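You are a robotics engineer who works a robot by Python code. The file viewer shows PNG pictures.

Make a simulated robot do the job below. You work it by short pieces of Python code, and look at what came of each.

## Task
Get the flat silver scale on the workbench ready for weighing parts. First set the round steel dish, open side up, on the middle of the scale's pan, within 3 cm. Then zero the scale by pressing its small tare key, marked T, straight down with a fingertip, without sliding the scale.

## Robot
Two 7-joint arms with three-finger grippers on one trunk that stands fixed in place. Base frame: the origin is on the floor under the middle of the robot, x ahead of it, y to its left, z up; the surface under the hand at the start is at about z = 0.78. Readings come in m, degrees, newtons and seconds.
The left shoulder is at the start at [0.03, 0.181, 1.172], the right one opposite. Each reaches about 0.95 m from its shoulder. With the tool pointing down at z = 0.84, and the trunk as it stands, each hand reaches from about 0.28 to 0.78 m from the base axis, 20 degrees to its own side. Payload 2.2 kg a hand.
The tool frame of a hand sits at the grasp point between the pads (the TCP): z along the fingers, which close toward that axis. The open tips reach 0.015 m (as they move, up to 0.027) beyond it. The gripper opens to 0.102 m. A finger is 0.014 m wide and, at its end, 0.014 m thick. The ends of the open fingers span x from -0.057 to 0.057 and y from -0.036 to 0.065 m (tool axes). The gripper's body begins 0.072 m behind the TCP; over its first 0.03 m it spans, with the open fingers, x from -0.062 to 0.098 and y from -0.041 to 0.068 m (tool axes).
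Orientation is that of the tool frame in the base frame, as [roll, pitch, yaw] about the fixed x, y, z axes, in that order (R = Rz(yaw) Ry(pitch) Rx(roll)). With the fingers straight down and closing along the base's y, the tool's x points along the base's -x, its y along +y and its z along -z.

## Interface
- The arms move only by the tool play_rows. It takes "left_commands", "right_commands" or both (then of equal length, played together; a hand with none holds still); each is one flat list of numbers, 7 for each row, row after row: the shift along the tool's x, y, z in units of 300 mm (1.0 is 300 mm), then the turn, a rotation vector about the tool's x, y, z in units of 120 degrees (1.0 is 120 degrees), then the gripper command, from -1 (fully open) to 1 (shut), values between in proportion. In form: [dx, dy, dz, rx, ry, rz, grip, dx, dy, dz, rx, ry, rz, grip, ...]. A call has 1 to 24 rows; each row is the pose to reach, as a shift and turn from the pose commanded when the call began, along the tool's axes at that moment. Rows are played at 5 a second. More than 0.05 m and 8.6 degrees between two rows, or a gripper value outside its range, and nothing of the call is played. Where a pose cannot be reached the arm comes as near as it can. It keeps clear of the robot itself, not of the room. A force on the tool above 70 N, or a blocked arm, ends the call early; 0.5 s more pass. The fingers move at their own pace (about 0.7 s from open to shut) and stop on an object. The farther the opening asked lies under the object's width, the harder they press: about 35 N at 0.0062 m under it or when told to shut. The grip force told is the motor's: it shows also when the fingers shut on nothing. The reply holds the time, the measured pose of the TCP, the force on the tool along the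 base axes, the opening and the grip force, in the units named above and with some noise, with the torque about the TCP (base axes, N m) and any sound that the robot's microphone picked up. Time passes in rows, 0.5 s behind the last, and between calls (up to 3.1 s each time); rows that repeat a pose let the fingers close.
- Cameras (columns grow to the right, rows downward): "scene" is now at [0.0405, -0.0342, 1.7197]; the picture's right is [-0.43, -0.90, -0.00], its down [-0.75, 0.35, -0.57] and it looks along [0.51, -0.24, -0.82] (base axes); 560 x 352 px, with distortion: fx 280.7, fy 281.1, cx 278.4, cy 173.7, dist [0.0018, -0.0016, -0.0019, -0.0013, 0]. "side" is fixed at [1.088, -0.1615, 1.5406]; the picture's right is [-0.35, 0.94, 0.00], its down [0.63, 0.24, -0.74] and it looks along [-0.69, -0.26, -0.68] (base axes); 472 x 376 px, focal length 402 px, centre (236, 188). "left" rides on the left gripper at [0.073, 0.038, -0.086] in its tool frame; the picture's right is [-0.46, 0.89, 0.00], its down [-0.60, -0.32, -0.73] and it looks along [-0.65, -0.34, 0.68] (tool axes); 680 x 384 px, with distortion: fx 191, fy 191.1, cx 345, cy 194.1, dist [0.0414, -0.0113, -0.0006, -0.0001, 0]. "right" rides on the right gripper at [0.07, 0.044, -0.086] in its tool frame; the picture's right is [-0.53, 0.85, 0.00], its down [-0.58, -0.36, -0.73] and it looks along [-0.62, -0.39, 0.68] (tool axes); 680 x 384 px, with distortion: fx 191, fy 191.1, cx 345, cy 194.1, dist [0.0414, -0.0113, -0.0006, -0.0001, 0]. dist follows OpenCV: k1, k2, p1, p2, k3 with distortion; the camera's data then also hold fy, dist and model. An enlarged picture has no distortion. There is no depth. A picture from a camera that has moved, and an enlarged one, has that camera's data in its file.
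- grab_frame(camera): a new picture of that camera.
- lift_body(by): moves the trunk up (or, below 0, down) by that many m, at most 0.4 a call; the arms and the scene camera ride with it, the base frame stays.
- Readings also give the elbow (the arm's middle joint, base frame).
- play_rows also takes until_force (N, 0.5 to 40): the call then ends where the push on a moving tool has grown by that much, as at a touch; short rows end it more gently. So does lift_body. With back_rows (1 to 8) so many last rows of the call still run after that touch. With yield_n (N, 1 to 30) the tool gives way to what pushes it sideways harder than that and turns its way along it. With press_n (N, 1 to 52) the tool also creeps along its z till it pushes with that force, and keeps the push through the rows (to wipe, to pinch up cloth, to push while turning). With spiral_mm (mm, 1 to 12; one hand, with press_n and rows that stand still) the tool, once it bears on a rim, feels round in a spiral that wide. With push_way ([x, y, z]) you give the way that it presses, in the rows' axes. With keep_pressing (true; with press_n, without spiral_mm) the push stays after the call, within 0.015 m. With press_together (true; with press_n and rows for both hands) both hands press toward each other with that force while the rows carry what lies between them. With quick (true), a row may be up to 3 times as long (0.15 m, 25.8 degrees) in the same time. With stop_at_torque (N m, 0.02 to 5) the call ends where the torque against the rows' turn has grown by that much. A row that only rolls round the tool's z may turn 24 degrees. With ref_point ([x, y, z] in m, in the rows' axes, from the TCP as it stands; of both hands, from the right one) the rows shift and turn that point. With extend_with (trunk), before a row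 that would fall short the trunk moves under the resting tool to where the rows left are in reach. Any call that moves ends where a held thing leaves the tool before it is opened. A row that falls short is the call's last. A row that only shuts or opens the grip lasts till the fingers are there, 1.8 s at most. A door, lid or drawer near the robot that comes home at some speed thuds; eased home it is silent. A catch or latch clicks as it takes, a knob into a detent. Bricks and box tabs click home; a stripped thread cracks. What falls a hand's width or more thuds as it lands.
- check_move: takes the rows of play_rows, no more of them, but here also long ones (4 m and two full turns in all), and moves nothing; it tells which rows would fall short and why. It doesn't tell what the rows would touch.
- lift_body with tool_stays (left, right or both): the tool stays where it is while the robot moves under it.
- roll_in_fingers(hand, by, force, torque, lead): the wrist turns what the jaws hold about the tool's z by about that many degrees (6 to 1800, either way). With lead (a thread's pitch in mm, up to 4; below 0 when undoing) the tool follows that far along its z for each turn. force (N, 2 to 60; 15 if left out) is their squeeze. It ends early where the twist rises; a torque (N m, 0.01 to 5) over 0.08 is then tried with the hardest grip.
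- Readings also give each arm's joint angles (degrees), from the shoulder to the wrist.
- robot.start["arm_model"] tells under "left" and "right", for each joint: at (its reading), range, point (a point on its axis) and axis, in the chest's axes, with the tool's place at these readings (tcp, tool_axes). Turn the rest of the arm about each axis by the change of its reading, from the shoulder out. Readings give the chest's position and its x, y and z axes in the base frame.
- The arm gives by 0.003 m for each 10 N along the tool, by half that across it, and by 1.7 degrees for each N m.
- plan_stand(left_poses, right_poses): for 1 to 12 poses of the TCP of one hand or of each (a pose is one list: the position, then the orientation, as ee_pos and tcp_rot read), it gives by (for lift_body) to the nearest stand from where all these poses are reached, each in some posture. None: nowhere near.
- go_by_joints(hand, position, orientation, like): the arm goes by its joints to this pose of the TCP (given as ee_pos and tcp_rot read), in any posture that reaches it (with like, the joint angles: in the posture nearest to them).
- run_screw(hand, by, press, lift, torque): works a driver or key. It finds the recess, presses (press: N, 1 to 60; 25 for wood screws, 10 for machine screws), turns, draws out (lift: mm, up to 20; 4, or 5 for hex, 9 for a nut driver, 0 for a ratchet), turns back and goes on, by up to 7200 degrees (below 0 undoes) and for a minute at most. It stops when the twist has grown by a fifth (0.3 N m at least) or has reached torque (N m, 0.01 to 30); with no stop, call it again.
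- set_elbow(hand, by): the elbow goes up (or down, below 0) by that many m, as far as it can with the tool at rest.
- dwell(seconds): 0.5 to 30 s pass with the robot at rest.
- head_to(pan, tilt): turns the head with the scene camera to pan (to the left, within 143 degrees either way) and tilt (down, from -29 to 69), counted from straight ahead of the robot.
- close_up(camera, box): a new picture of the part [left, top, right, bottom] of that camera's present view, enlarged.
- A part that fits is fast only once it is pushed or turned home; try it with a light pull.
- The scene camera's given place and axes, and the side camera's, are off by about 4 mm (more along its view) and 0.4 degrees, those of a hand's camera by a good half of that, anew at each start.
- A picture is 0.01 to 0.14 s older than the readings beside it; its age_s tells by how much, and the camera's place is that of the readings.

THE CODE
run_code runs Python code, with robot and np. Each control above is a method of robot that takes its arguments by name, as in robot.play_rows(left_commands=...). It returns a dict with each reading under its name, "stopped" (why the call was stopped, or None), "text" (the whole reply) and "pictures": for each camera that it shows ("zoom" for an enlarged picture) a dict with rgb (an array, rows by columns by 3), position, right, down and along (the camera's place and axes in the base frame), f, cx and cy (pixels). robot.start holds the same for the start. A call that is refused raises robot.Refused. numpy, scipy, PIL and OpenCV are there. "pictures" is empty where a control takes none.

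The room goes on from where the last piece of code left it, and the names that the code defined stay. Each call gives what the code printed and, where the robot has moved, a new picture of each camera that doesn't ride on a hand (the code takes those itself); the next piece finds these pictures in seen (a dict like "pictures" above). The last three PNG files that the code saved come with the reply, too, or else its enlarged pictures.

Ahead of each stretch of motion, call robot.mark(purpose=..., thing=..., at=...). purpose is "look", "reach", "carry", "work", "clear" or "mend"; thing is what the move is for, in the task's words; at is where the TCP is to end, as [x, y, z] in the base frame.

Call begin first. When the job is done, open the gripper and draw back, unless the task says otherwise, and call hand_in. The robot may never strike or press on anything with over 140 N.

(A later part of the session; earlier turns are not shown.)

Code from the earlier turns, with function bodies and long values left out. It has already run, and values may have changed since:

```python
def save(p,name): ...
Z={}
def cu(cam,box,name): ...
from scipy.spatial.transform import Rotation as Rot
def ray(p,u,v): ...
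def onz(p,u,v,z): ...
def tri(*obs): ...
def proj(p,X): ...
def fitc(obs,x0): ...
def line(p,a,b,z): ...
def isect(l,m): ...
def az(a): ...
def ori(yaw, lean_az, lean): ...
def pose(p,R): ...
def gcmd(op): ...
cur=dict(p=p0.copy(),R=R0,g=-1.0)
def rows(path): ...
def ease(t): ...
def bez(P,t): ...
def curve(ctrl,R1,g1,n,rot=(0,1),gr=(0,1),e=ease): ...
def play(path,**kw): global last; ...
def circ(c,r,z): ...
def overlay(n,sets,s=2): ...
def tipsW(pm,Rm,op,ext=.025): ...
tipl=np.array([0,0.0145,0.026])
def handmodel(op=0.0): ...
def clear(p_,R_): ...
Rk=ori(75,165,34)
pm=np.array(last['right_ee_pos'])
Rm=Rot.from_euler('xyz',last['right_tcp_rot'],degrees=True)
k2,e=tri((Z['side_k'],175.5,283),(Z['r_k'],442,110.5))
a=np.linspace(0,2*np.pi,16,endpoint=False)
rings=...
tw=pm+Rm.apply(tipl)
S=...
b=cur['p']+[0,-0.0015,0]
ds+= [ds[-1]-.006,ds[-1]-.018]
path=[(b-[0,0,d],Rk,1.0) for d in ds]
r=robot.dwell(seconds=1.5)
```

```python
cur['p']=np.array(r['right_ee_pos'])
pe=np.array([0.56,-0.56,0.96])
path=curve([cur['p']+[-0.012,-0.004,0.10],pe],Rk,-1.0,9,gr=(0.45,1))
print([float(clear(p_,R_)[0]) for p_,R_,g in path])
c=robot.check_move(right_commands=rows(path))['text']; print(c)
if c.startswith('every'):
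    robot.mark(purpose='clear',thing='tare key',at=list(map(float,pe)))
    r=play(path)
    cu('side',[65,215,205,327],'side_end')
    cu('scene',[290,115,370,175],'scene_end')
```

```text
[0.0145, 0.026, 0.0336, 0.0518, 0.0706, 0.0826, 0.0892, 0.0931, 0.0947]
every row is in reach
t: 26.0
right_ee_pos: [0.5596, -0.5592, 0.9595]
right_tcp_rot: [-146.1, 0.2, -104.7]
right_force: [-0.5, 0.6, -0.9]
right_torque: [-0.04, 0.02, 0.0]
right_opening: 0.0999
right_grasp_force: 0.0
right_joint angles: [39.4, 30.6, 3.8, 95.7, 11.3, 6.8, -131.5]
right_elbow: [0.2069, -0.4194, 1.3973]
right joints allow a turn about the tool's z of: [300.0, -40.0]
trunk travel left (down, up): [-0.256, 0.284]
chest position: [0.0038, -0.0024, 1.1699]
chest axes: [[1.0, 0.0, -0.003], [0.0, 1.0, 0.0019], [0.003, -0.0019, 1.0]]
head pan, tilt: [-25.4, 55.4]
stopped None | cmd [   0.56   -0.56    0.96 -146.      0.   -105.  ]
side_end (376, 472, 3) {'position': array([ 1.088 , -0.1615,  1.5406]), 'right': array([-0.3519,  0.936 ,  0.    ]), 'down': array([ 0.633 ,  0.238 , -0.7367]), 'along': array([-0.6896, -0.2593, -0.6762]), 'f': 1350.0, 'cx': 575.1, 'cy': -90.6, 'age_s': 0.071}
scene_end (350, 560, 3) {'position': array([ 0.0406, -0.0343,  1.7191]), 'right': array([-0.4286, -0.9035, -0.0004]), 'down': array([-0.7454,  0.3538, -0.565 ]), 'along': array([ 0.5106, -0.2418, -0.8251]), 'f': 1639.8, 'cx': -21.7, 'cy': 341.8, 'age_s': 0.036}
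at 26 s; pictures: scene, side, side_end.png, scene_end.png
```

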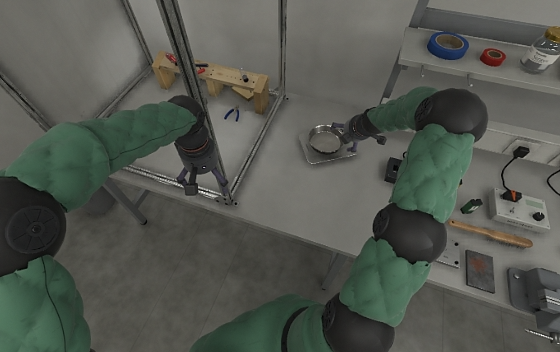

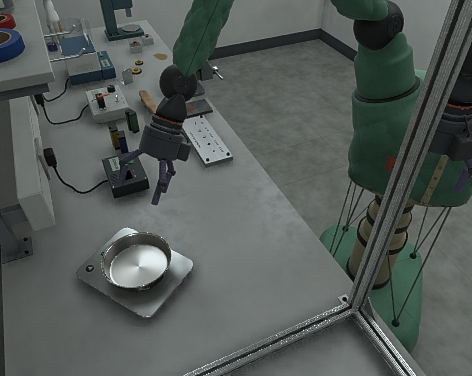

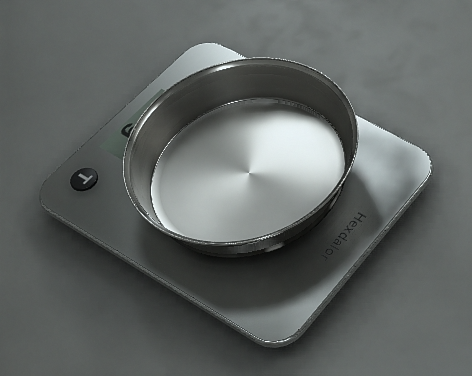

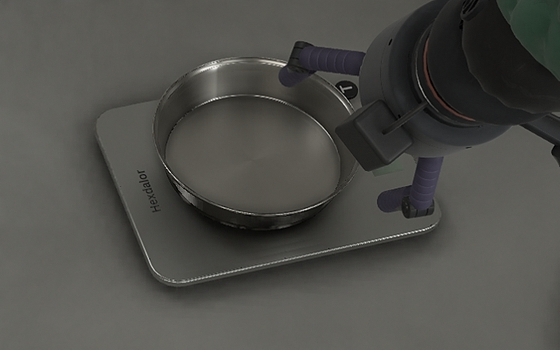

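```python
d=onz(Z['side_end'],249,172.5,.807); print('dish',d,'offset',np.linalg.norm(d[:2]-[0.6587,-0.5634]))
p=robot.grab_frame(camera='right')['pictures']['right']; u,v=proj(p,np.array([0.655,-0.59,0.80]))[0]; print(u,v)
cu('right',[int(max(u-150,0)),int(max(v-100,0)),int(min(u+150,680)),int(min(v+100,384))],'r_end')
```

```text
dish [ 0.6574 -0.5544  0.807 ] offset 0.009136036380492154
348.54191485598864 75.11283163144333
r_end (385, 680, 3) {'position': array([ 0.4596, -0.6081,  1.0073]), 'right': array([-0.5414,  0.6965, -0.471 ]), 'down': array([0.0433, 0.5826, 0.8116]), 'along': array([ 0.8397,  0.4189, -0.3456]), 'f': 433.8, 'cx': 333.3, 'cy': 427.1, 'age_s': 0.028}
at 26 s; pictures: r_end.png
```

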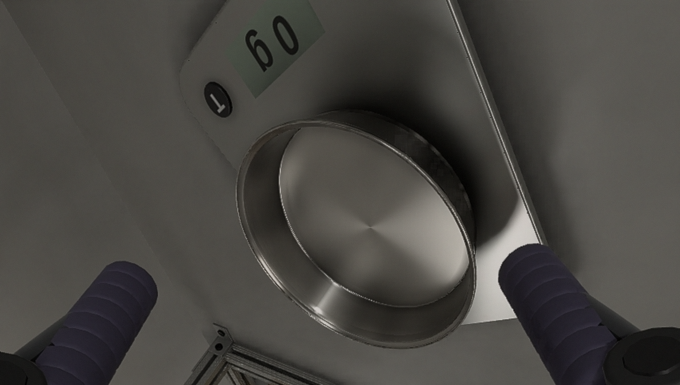

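Request:
hand_in()

```text
Handed in.
```

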